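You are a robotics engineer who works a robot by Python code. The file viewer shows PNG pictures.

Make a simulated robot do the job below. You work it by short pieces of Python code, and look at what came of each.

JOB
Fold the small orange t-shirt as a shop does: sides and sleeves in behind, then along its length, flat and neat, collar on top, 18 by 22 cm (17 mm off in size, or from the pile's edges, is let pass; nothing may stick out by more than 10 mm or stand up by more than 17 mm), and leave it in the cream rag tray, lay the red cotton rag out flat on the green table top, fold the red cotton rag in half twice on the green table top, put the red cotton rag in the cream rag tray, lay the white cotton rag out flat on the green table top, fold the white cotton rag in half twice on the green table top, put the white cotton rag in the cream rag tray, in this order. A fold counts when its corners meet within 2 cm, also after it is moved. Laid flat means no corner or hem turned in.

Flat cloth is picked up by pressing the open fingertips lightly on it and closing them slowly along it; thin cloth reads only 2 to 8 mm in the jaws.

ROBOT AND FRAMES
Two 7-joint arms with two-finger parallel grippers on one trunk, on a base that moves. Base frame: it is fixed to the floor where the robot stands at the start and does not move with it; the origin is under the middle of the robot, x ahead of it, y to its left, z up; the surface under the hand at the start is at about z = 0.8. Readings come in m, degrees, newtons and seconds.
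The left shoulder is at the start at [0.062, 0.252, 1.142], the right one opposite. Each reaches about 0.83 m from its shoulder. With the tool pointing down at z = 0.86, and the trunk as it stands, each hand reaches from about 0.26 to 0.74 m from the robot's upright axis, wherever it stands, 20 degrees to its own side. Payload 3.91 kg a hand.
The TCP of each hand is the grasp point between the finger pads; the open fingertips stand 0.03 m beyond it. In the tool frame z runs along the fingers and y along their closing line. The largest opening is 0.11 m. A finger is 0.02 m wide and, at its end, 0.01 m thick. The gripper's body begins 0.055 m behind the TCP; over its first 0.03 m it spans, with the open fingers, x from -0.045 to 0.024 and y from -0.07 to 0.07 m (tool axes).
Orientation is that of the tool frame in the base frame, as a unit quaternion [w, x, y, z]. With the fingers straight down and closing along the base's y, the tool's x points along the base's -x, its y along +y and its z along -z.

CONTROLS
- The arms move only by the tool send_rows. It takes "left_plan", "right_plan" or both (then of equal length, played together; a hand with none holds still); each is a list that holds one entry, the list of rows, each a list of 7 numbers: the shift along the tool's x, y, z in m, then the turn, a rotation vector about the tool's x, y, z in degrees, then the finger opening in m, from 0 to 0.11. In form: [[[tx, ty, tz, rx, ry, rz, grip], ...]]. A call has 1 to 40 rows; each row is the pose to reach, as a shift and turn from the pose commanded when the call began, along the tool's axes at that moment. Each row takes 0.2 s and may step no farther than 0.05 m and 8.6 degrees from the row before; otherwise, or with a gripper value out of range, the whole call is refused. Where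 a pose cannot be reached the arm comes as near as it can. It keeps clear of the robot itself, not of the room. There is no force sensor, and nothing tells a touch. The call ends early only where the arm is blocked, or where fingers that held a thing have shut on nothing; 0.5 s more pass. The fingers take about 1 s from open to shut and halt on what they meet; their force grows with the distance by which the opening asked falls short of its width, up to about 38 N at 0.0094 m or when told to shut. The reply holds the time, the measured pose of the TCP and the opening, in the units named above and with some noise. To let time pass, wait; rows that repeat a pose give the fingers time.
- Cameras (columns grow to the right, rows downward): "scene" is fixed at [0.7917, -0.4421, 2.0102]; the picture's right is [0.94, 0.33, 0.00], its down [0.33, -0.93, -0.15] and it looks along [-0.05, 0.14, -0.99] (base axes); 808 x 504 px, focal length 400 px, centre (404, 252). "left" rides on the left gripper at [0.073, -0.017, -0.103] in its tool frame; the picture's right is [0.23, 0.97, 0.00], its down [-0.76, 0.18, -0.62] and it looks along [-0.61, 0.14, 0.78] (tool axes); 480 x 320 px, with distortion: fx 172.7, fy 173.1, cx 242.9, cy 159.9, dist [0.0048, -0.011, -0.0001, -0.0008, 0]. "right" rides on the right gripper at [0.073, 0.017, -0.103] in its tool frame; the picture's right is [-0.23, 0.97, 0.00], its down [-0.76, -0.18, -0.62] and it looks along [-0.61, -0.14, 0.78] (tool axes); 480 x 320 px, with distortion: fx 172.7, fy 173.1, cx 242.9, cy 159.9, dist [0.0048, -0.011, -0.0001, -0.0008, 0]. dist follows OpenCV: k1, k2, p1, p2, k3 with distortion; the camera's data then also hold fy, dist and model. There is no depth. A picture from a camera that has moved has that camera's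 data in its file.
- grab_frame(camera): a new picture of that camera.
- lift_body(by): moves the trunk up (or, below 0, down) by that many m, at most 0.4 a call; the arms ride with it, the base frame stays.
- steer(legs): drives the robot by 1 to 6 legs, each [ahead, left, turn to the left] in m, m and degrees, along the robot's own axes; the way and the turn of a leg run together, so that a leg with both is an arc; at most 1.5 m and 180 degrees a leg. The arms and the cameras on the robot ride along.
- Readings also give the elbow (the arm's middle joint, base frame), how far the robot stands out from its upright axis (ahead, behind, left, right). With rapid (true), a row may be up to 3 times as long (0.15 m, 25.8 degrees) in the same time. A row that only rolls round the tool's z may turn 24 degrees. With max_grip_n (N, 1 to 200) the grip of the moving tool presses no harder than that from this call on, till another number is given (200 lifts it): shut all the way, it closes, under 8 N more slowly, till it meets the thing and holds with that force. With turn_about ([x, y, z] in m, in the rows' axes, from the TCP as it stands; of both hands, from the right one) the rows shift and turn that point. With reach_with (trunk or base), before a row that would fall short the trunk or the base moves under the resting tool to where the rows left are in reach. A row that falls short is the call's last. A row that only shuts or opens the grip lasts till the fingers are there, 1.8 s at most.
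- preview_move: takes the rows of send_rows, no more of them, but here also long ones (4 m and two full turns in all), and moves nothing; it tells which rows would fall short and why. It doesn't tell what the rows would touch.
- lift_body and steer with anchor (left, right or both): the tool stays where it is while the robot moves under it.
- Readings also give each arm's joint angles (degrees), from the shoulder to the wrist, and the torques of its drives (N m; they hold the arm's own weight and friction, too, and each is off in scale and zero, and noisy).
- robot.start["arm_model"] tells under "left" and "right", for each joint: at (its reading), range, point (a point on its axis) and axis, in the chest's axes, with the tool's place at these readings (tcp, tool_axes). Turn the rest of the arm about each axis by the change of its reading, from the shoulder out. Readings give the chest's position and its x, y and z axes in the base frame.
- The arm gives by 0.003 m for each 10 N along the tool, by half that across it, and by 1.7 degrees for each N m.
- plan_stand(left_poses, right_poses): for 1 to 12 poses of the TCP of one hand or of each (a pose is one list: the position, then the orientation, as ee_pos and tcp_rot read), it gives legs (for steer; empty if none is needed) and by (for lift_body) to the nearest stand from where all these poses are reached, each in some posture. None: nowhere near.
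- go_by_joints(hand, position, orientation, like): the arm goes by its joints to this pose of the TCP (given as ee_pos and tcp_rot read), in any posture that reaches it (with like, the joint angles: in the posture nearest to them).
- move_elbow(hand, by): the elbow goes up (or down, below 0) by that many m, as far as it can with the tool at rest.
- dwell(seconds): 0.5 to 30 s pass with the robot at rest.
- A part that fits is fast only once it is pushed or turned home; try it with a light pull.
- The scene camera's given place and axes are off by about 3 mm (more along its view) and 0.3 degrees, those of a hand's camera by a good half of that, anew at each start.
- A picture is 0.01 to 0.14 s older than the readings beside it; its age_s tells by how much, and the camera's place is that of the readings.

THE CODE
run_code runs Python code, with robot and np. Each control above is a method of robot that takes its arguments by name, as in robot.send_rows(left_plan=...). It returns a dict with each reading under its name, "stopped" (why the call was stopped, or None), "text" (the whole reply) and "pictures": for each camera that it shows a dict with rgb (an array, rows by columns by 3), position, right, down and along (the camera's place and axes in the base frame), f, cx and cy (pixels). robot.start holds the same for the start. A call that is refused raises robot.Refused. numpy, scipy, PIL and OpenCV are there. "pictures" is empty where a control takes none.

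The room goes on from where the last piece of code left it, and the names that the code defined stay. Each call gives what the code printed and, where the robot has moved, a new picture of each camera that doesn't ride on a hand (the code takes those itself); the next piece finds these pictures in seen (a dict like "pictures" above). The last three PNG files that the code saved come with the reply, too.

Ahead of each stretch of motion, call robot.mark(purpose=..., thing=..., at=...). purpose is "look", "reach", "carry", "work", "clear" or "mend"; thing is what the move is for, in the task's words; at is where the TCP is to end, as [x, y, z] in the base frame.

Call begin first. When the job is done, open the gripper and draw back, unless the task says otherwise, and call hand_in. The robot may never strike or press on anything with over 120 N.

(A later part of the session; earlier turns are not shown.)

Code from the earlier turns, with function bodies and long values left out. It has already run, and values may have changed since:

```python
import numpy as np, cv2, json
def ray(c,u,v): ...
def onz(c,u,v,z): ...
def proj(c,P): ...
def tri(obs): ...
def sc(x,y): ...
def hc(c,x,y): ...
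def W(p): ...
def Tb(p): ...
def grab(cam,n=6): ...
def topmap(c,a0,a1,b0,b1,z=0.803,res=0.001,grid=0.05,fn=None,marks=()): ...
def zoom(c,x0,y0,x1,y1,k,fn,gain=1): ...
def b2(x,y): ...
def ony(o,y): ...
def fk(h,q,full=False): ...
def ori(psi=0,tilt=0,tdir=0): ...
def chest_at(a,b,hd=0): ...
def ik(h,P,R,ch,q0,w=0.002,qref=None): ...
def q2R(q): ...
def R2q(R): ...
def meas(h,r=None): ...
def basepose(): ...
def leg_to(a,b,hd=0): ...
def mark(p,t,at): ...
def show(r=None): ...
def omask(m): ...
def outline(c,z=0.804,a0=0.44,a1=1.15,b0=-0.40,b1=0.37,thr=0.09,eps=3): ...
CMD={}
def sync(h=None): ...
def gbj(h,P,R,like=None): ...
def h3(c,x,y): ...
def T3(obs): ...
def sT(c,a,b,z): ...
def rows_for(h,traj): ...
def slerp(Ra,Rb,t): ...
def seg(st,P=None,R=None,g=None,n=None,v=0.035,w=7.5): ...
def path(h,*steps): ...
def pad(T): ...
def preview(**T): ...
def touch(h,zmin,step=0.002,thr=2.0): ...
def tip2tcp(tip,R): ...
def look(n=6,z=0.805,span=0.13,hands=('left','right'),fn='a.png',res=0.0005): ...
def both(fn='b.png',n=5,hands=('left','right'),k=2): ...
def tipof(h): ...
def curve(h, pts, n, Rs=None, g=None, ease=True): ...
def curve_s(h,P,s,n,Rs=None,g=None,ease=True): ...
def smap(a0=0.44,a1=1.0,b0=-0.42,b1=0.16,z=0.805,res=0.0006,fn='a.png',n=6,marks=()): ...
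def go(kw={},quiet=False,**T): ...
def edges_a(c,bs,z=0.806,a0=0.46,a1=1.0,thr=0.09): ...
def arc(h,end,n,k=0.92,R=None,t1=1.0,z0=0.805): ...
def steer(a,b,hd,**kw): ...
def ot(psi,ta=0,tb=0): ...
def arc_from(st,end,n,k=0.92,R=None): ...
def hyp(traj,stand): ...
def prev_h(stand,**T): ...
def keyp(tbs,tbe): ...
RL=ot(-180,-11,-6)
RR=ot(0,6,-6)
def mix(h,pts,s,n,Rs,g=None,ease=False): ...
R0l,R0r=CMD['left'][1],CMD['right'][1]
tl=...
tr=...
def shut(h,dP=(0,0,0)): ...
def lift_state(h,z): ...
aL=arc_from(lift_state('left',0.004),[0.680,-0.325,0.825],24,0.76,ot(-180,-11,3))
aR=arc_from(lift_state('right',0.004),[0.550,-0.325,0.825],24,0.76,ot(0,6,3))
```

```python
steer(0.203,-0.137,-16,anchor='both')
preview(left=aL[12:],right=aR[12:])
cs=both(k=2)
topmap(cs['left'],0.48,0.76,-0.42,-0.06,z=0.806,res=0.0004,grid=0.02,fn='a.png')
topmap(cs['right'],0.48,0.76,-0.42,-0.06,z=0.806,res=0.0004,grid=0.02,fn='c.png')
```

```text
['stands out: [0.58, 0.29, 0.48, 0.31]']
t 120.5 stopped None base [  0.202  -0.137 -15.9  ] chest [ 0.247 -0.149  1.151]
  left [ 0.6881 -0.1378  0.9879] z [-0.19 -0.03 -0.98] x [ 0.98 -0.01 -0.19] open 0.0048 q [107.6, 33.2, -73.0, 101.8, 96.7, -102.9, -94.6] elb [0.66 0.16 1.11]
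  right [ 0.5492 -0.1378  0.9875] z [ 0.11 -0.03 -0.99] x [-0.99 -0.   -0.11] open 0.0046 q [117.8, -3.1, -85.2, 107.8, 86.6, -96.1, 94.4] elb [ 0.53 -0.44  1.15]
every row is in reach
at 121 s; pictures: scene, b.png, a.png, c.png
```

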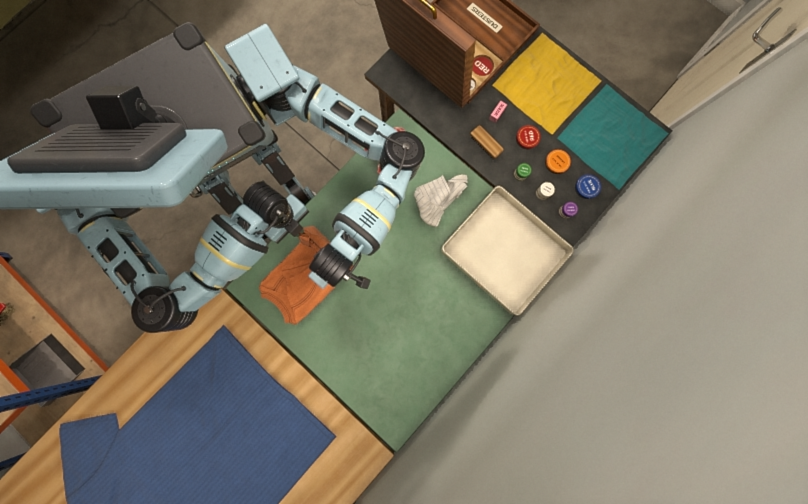

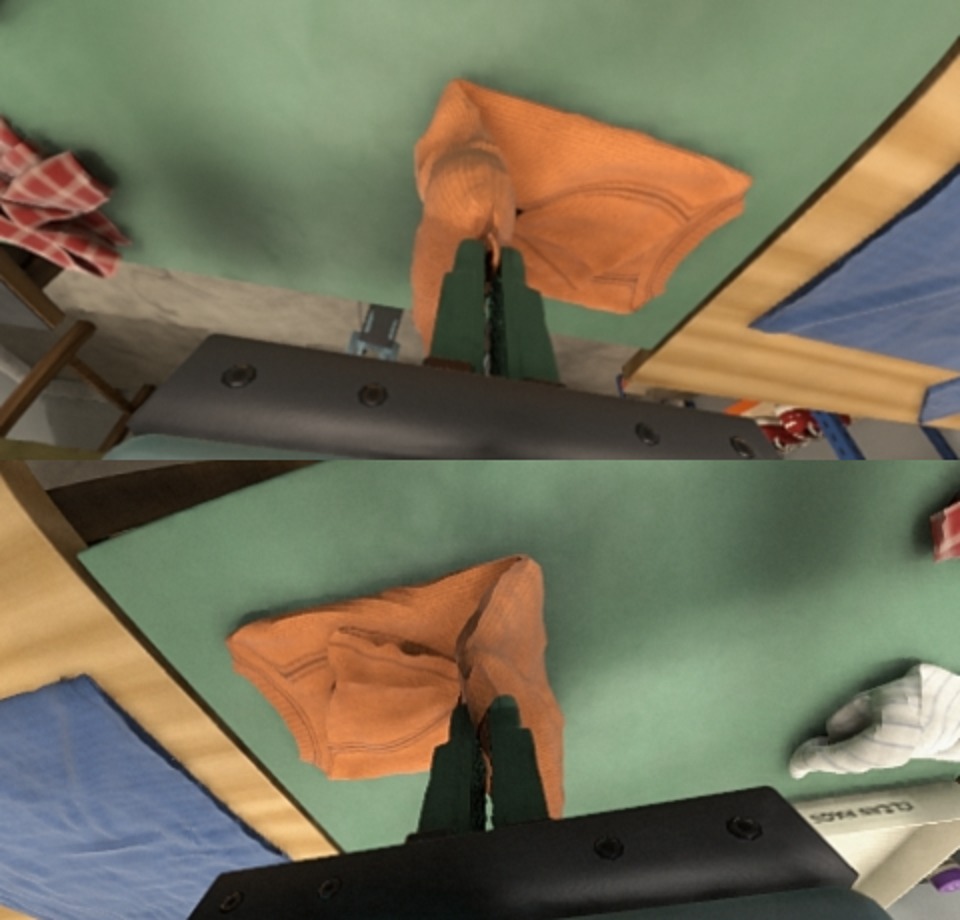

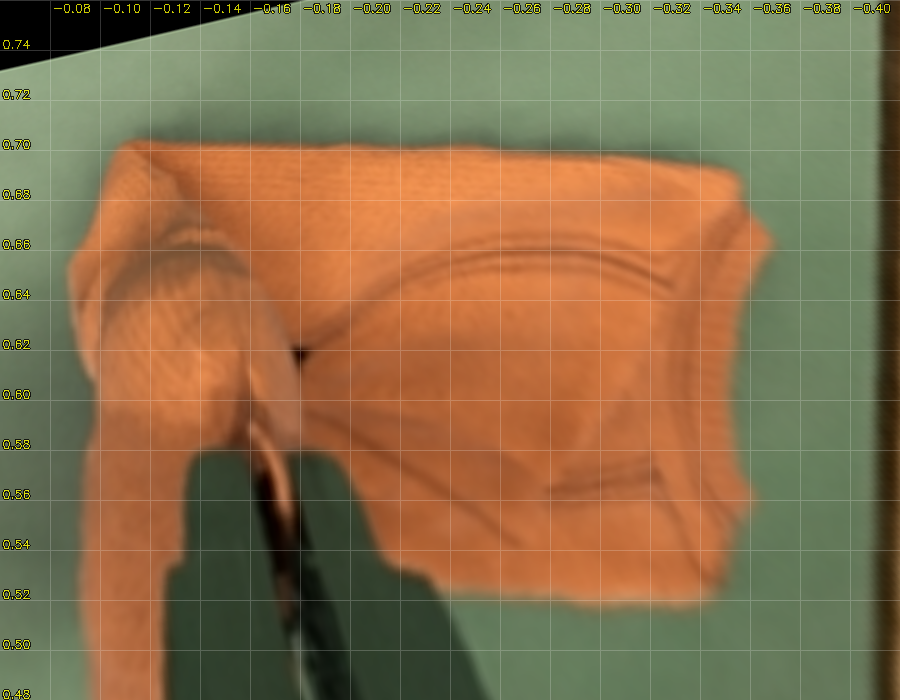

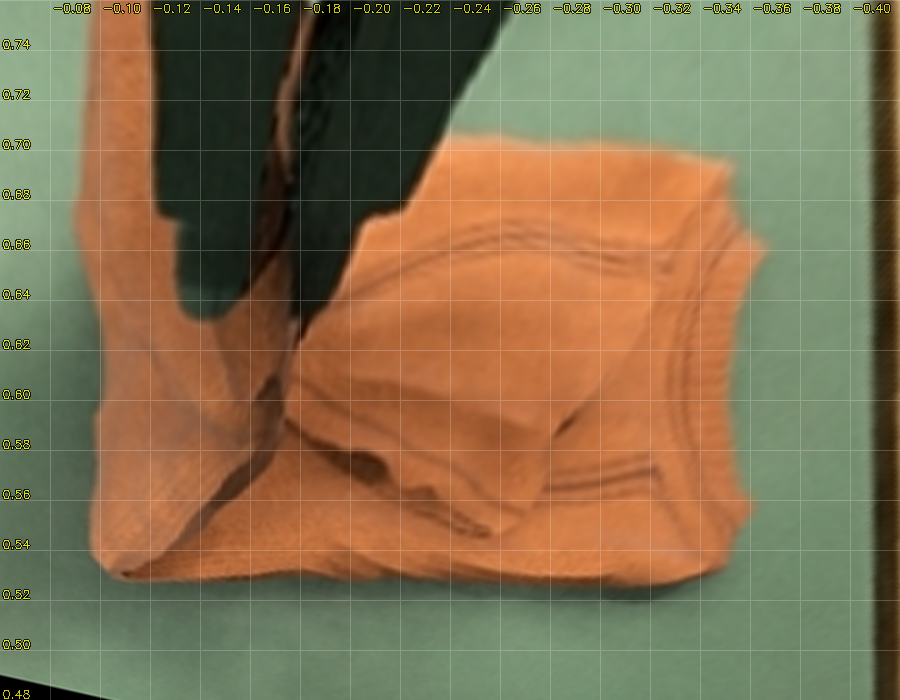

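```python
def shiftend(tr,d):
    n=len(tr); return [[p+np.array(d)*(i+1)/n,R,g] for i,(p,R,g) in enumerate(tr)]
tl=shiftend(aL[12:],[-0.004,-0.001,0]);tr=shiftend(aR[12:],[-0.004,0.004,0])
go(left=tl,right=tr)
cs=both(k=3)
topmap(cs['left'],0.48,0.76,-0.42,-0.06,z=0.808,res=0.0004,grid=0.02,fn='a.png')
topmap(cs['right'],0.48,0.76,-0.42,-0.06,z=0.808,res=0.0004,grid=0.02,fn='c.png')
```

```text
left t 123.8 tip [ 0.6757 -0.3261  0.8247] err mm [-0.3 -0.1 -0.3] deg [ 0.1 -0.2  0.3] open 0.0048 q [ 103   -2  -87   61   87  -91 -101] tq [20.78, -0.14, 6.43, 2.05]
right t 123.8 tip [ 0.5461 -0.3208  0.8249] err mm [ 0.1  0.1 -0.1] deg [ 0.1 -0.2  0.1] open 0.0046 q [102  33 -95 125  68 -83  78] tq [11.94, 0.11, 6.4, 1.21]
at 124 s; pictures: scene, b.png, a.png, c.png
```

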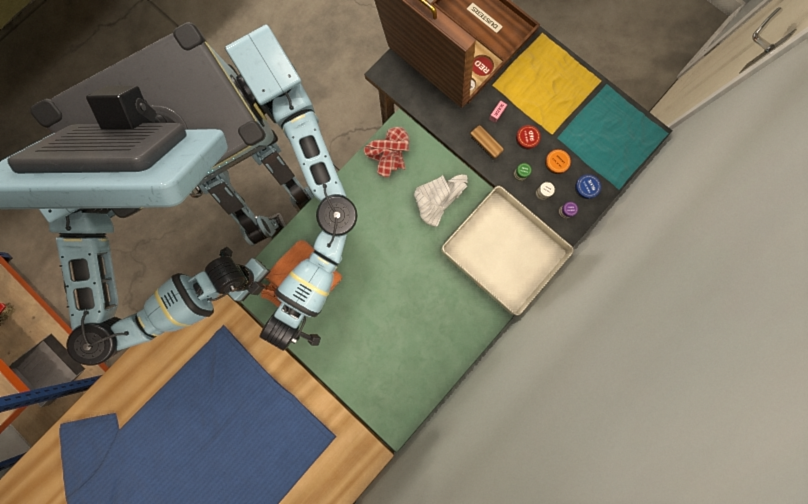

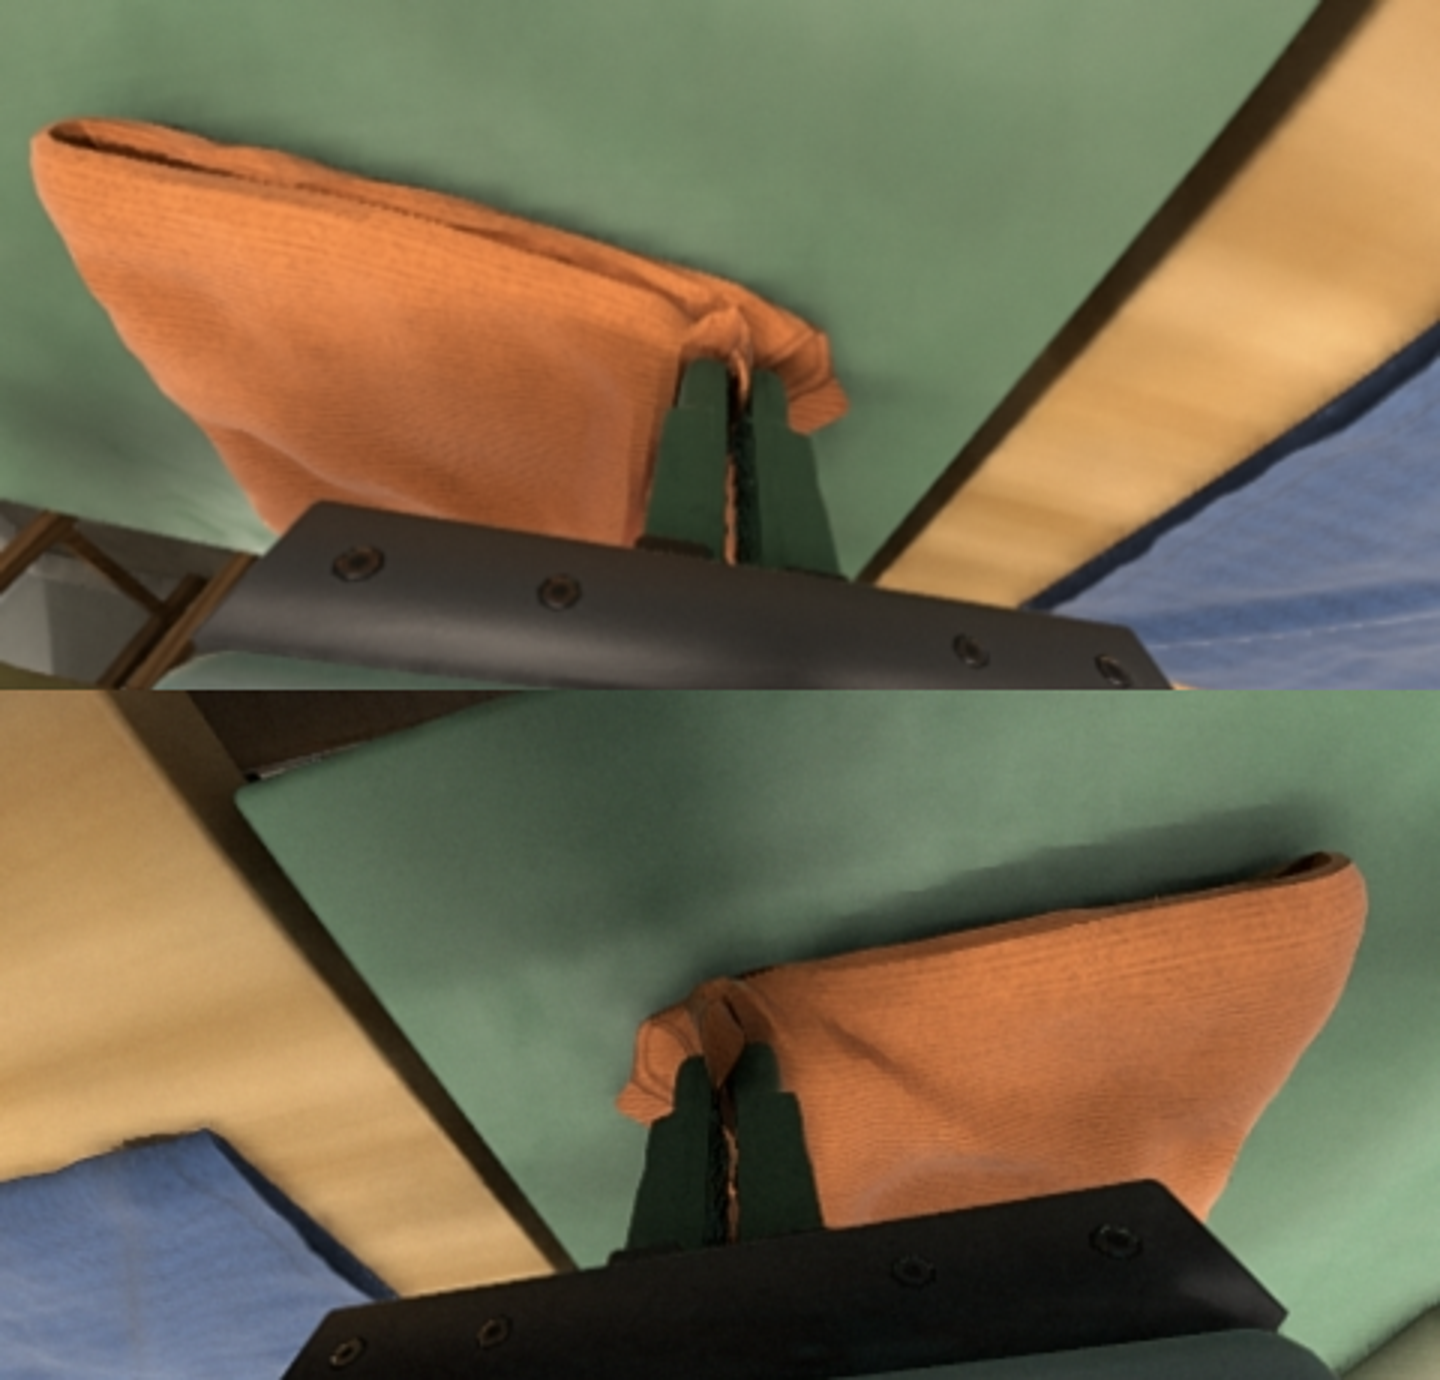

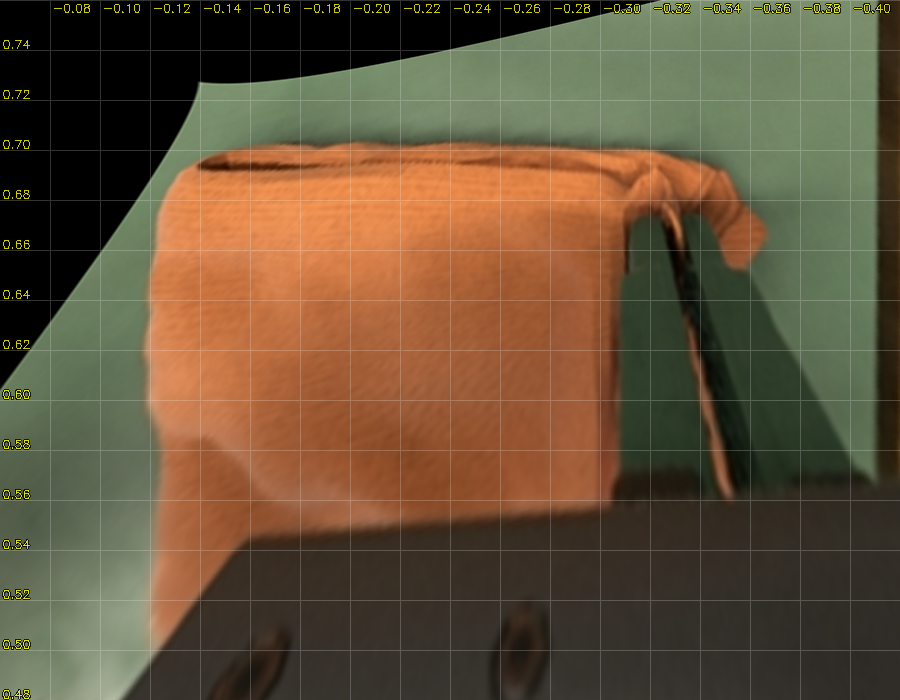

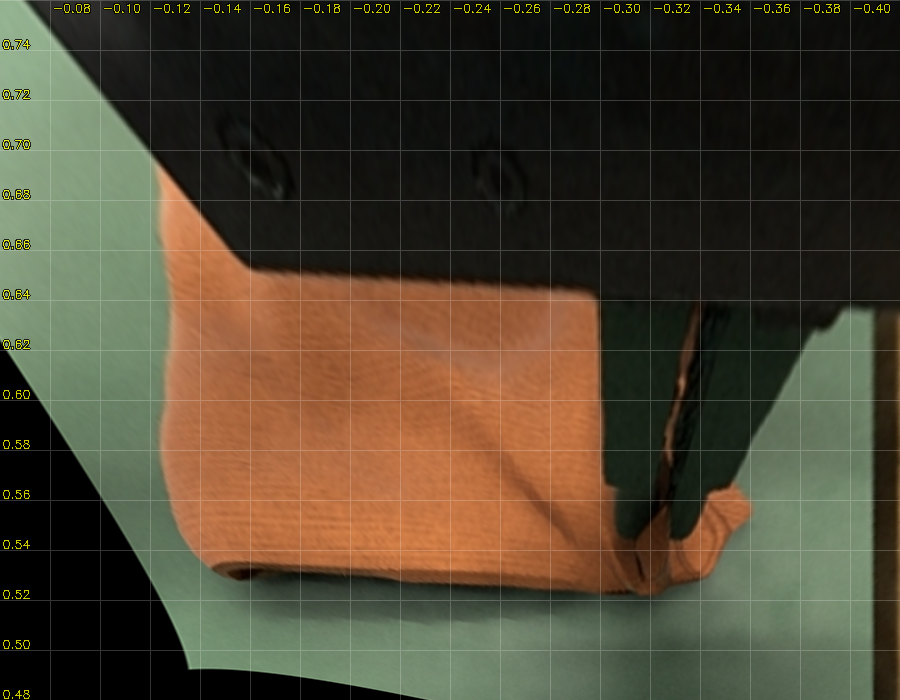

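```python
mark('clear','small orange t-shirt',CMD['left'][0]+[0.003,-0.022,0])
T={}
for h in('left','right'):
    p=CMD[h][0]
    T[h]=path(h,dict(P=p+[0.003,-0.004,-0.002],n=2),dict(P=p+[0.003,-0.023,0.0],g=0.044,n=4))
preview(**T);go(**T)
cs=both(k=3)
topmap(cs['left'],0.48,0.76,-0.42,-0.06,z=0.812,res=0.0004,grid=0.02,fn='a.png')
topmap(cs['right'],0.48,0.76,-0.42,-0.06,z=0.812,res=0.0004,grid=0.02,fn='c.png')
```

```text
every row is in reach
left t 125.6 tip [ 0.6787 -0.3492  0.8252] err mm [-0.2 -0.2  0.2] deg [0.2 0.1 0.2] open 0.0444 q [ 103   -8  -87   52   87  -92 -104] tq [20.95, -0.87, 5.77, 2.03]
right t 125.6 tip [ 0.5496 -0.3437  0.8255] err mm [0.5 0.2 0.5] deg [ 0.1 -0.2  0.1] open 0.0442 q [103  37 -94 125  69 -82  74] tq [11.71, 0.02, 6.79, 0.96]
at 126 s; pictures: scene, b.png, a.png, c.png
```

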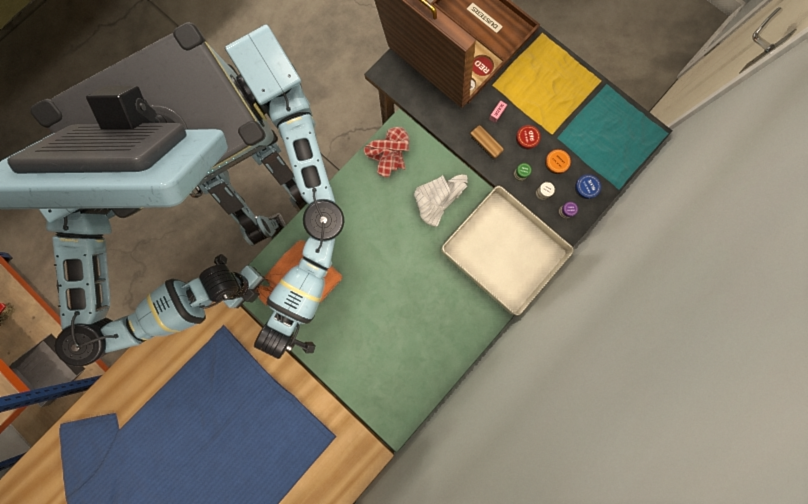

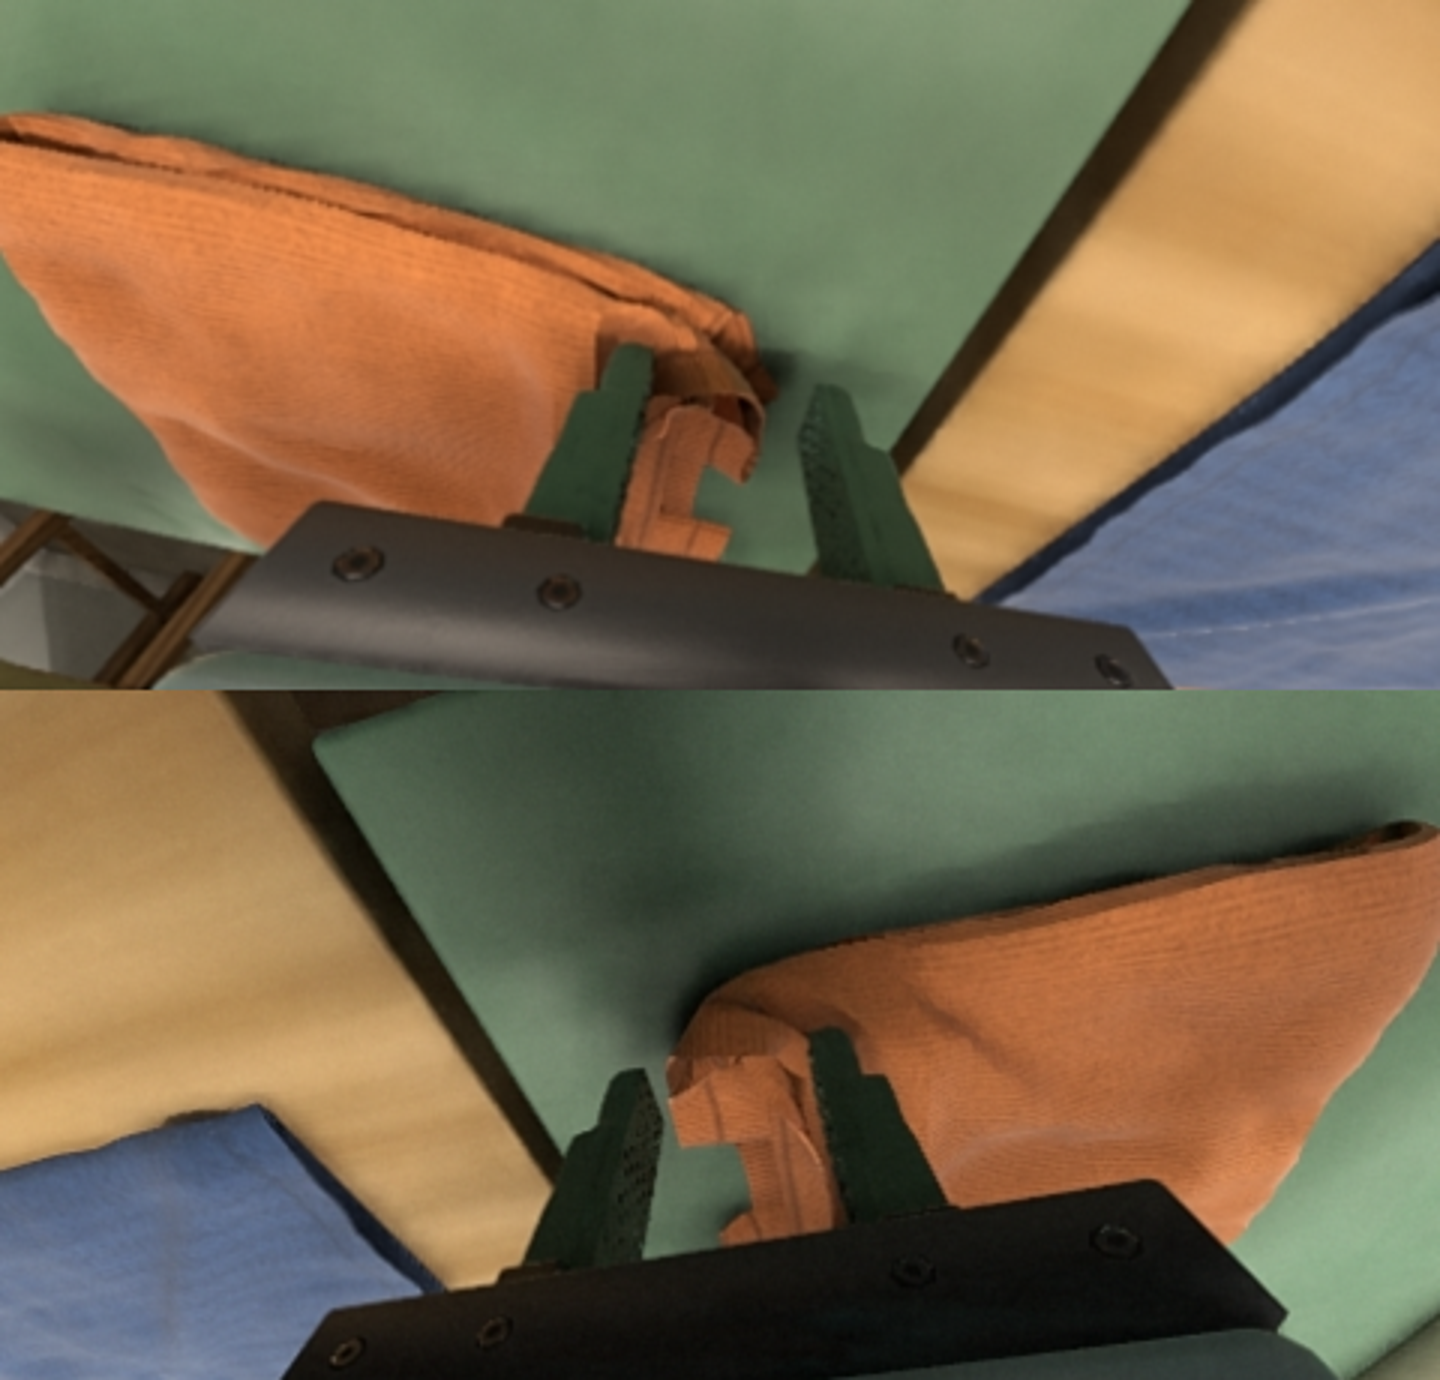

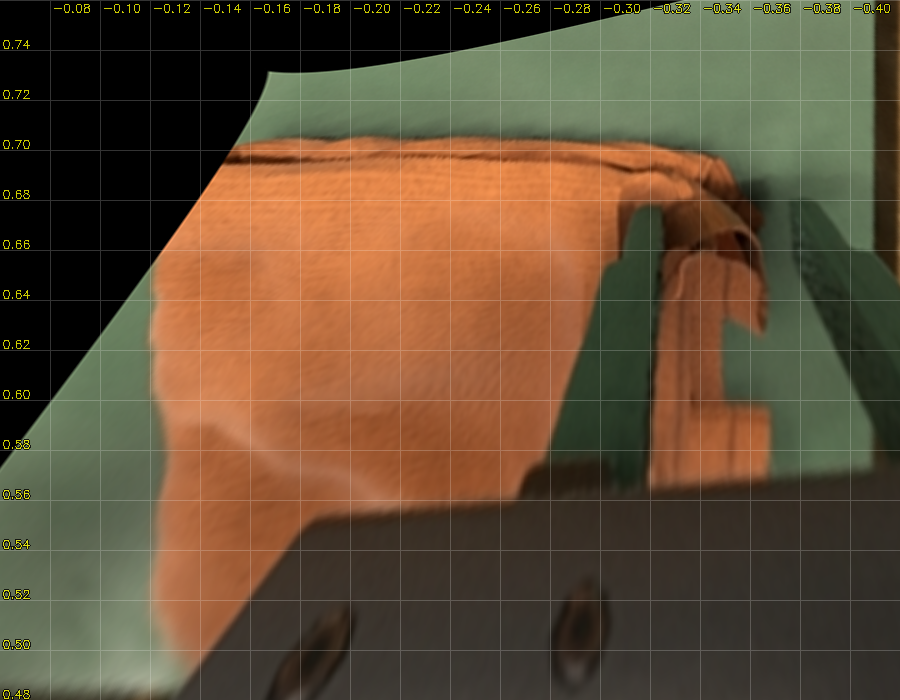

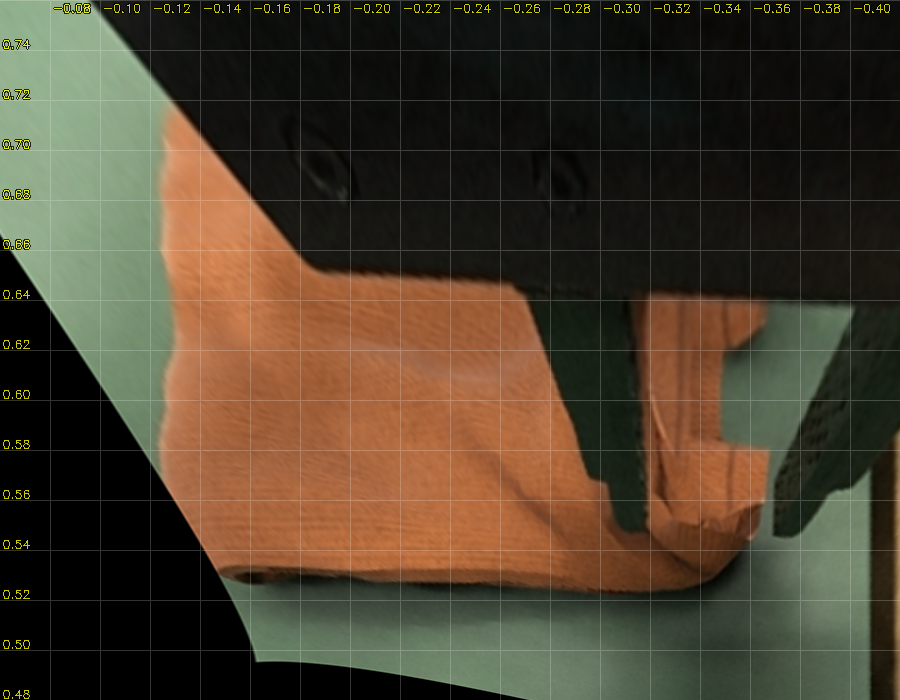

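```python
cs={h:grab(h,15) for h in('left','right')}
zoom(cs['left'],170,80,290,200,8,'a.png',1.15);zoom(cs['right'],195,80,315,200,8,'b.png',1.4)
T={h:path(h,dict(P=CMD[h][0]+[0,-0.045,0.004],n=9)) for h in('left','right')}
print(robot.preview_move(**{h+'_plan':[rows_for(h,t)] for h,t in T.items()})['text'])
S=smap(0.45,0.8,-0.45,-0.05,res=0.0004,fn='c.png')
```

```text
left hand would fall short: row 8, 9 (row 8: the arm would meet the robot's body; short by 0.006 m and 0.0 degrees; no clear posture reaches the last pose from here; it does with the base 0.1 m ahead and 0.0 to the left; it does with the tool turned by [-14.0, -6.0, 1.0] degrees about the base axes; with reach_with the robot looks for a place from which the rows are in reach)
at 126 s; pictures: scene, a.png, b.png, c.png
```

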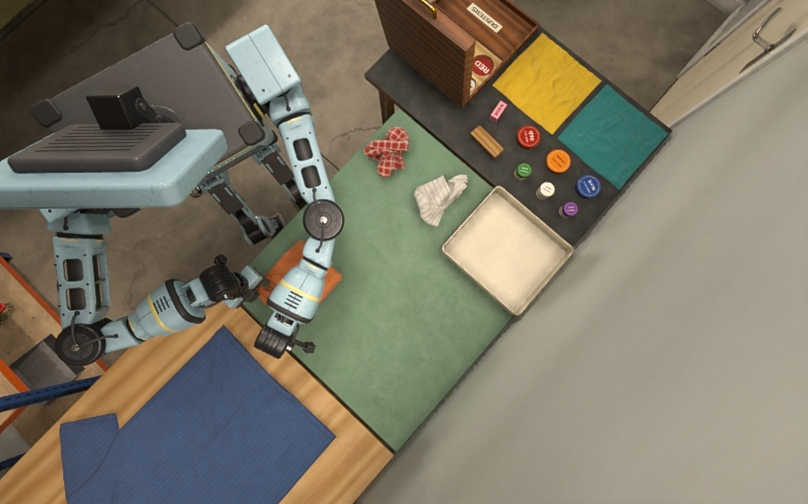

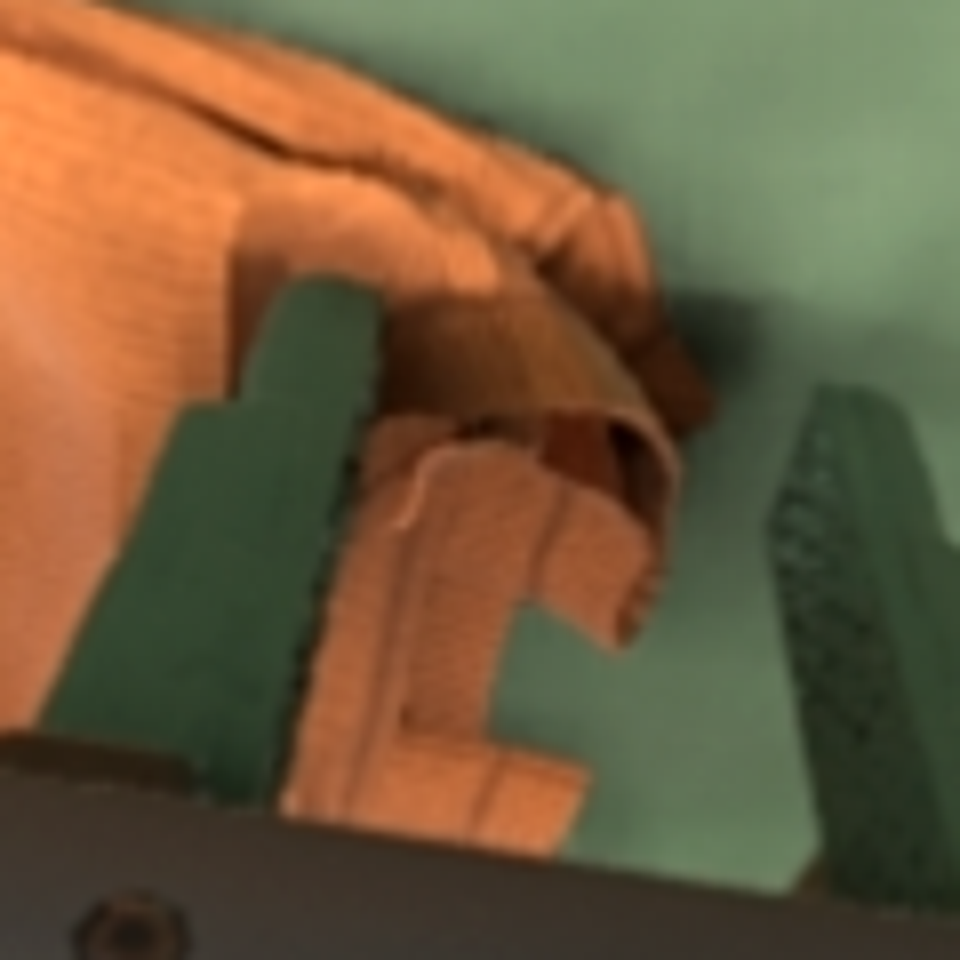

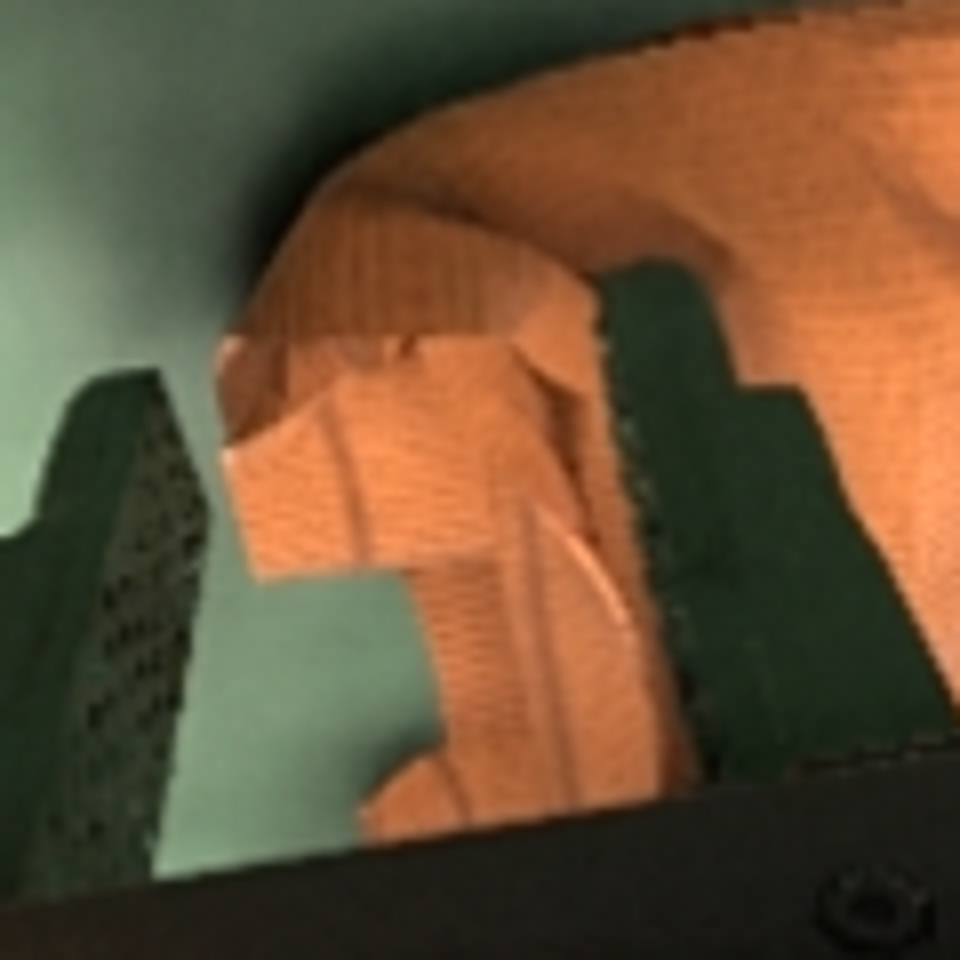

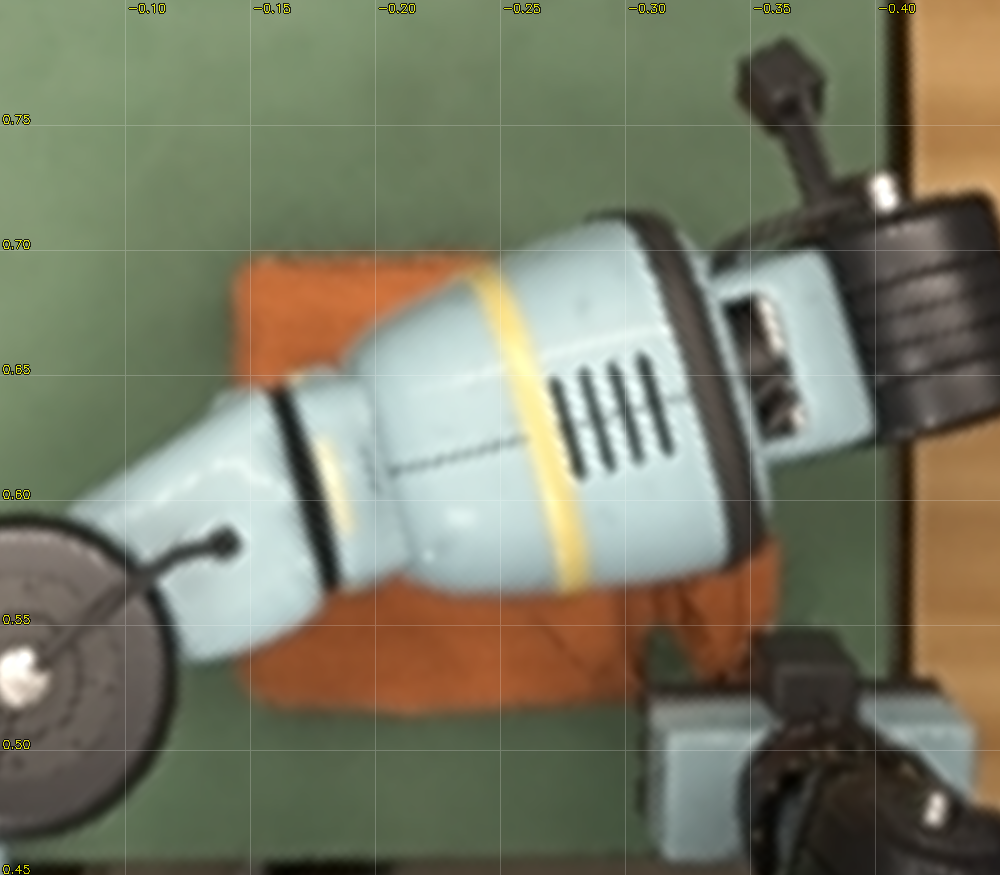

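```python
RL2=ot(-180,-11,-6);RR2=ot(0,6,-6)
tl=mix('left',[[0.677,-0.388,0.822]],[1],9,[RL2]);tr=mix('right',[[0.553,-0.383,0.822]],[1],9,[RR2])
preview(left=tl,right=tr)
mark('mend','small orange t-shirt',tl[-1][0])
go(left=tl,right=tr)
cs=both(k=3)
topmap(cs['left'],0.48,0.76,-0.42,-0.06,z=0.812,res=0.0004,grid=0.02,fn='a.png')
topmap(cs['right'],0.48,0.76,-0.42,-0.06,z=0.812,res=0.0004,grid=0.02,fn='c.png')
```

```text
every row is in reach
left t 127.8 tip [ 0.6767 -0.3882  0.8222] err mm [-0.3 -0.3  0.2] deg [ 0.3  0.  -0.3] open 0.0444 q [ 102   -9  -84   50   86  -84 -106] tq [20.61, -2.05, 5.93, 1.9]
right t 127.8 tip [ 0.5536 -0.3826  0.8223] err mm [0.5 0.4 0.3] deg [ 0.  -0.2  0.2] open 0.0442 q [106  37 -98 124  67 -87  74] tq [12.04, 0.18, 6.76, 0.61]
at 128 s; pictures: scene, b.png, a.png, c.png
```

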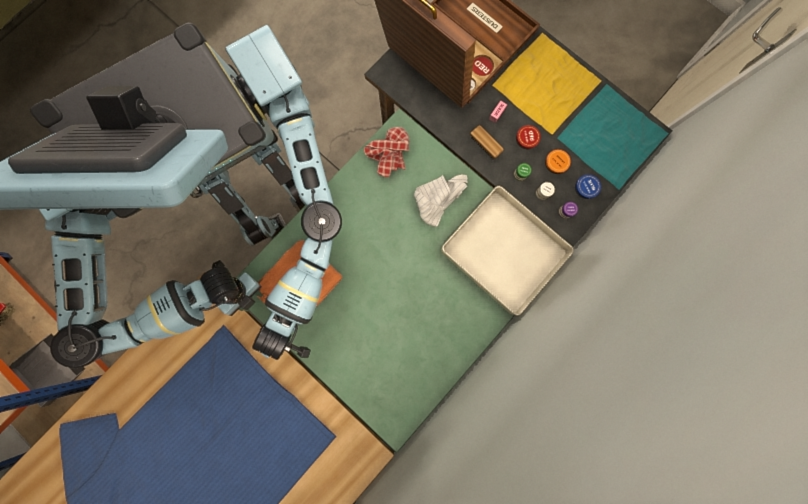

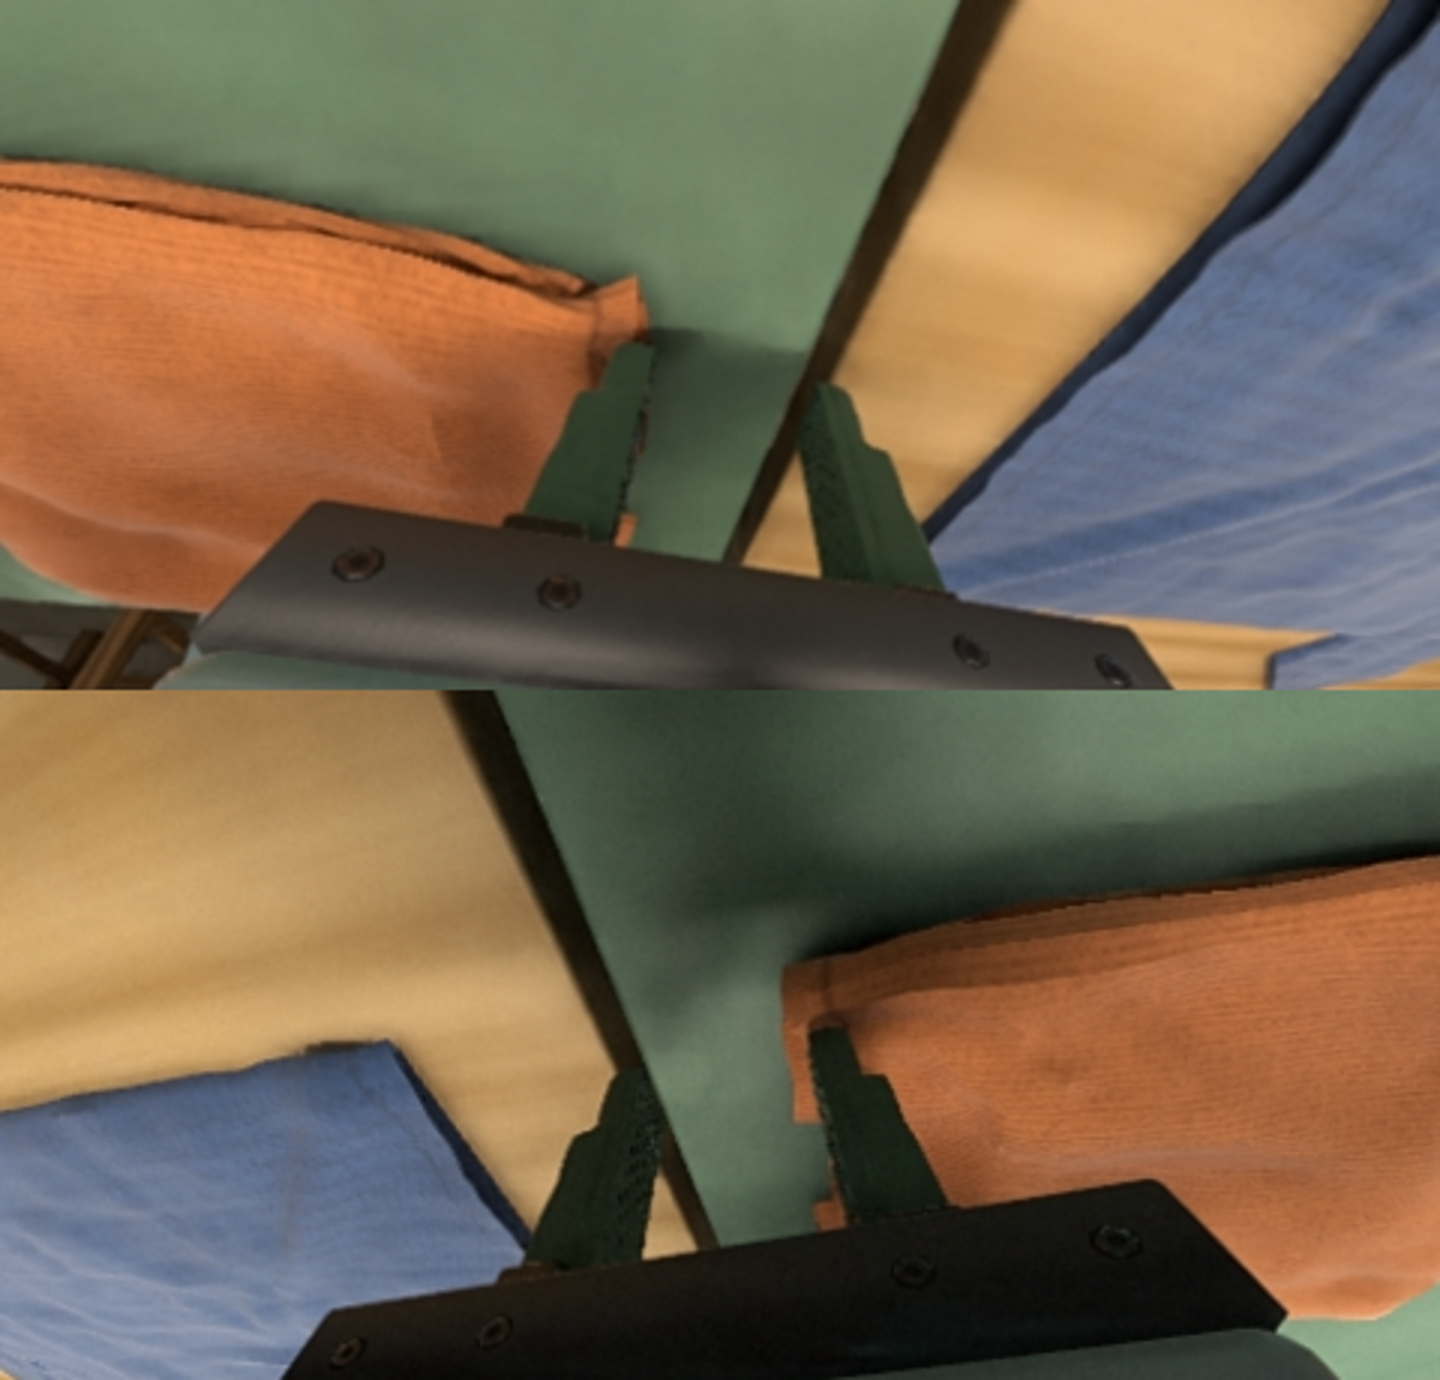

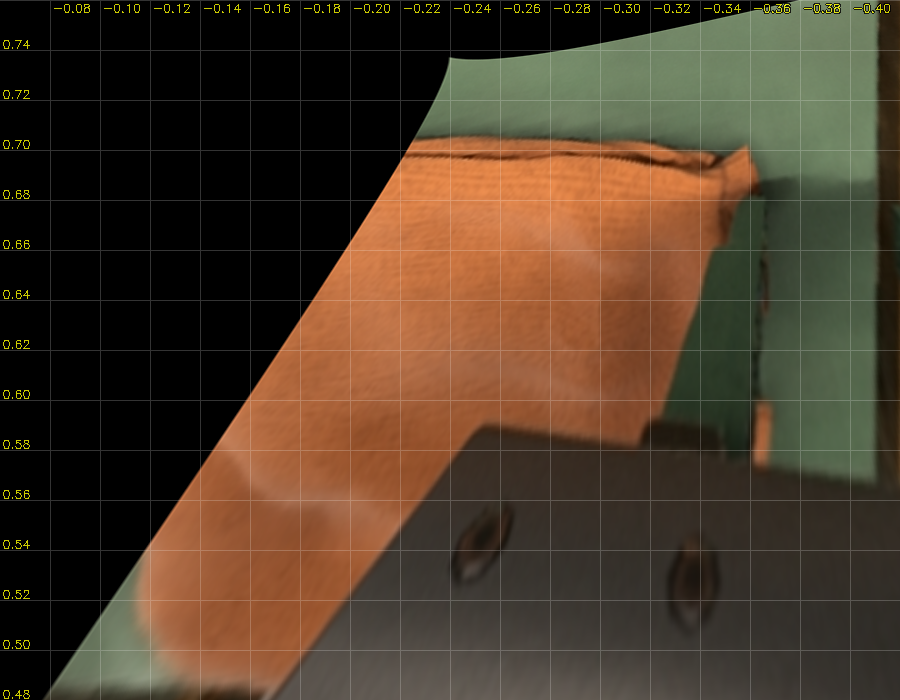

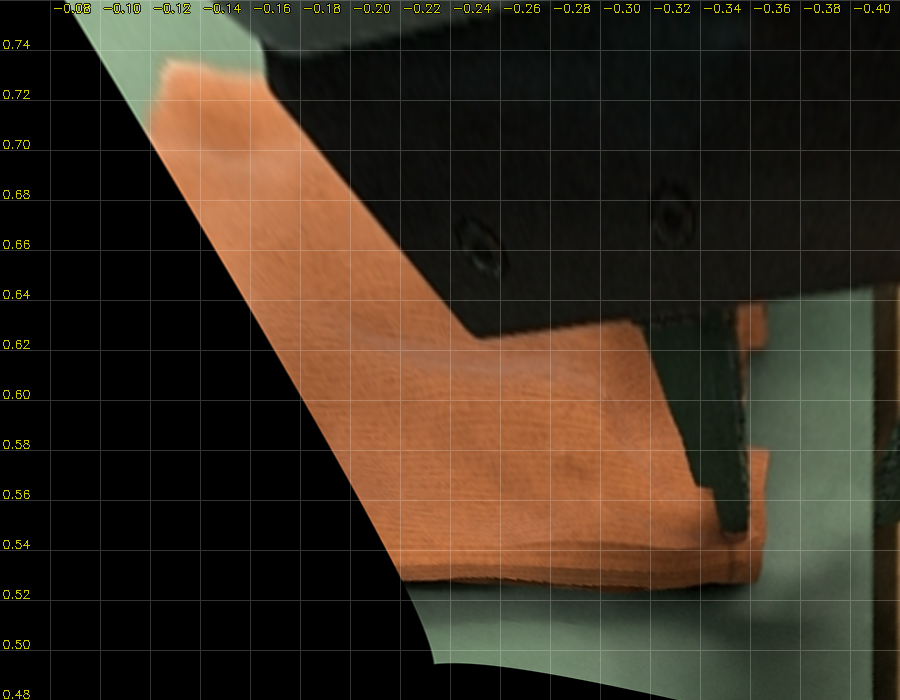

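```python
RL3=ot(-180,-11,11);RR3=ot(0,6,11)
tl=mix('left',[[0.677,-0.380,0.842],[0.675,-0.348,0.845]],[0.4,1],5,[slerp(CMD['left'][1],RL3,0.4),RL3],g=0.046)
tr=mix('right',[[0.553,-0.376,0.842],[0.551,-0.347,0.845]],[0.4,1],5,[slerp(CMD['right'][1],RR3,0.4),RR3],g=0.046)
r=robot.preview_move(left_plan=[rows_for('left',tl+seg(tl[-1],P=tl[-1][0]-[0,0,0.04],n=2))],right_plan=[rows_for('right',tr+seg(tr[-1],P=tr[-1][0]-[0,0,0.04],n=2))]);print(r['text'])
if 'every row' in r['text']:
    mark('reach','small orange t-shirt',tl[-1][0]-[0,0,0.035])
    go(left=tl,right=tr)
    cs=both(k=3)
    topmap(cs['left'],0.48,0.76,-0.42,-0.06,z=0.812,res=0.0004,grid=0.02,fn='a.png')
    topmap(cs['right'],0.48,0.76,-0.42,-0.06,z=0.812,res=0.0004,grid=0.02,fn='c.png')
```

```text
every row is in reach
left t 129.4 tip [ 0.6749 -0.3475  0.8456] err mm [-0.2  0.4  0.6] deg [ 0.  -0.2 -0.2] open 0.0444 q [ 106  -15  -89   42   89  -99 -106] tq [20.95, -1.18, 5.09, 1.13]
right t 129.4 tip [ 0.5514 -0.3468  0.8452] err mm [0.3 0.1 0.2] deg [ 0.2 -0.2  0.1] open 0.047 q [102  43 -91 126  74 -75  68] tq [11.2, 1.41, 7.2, 0.46]
at 129 s; pictures: scene, b.png, a.png, c.png
```

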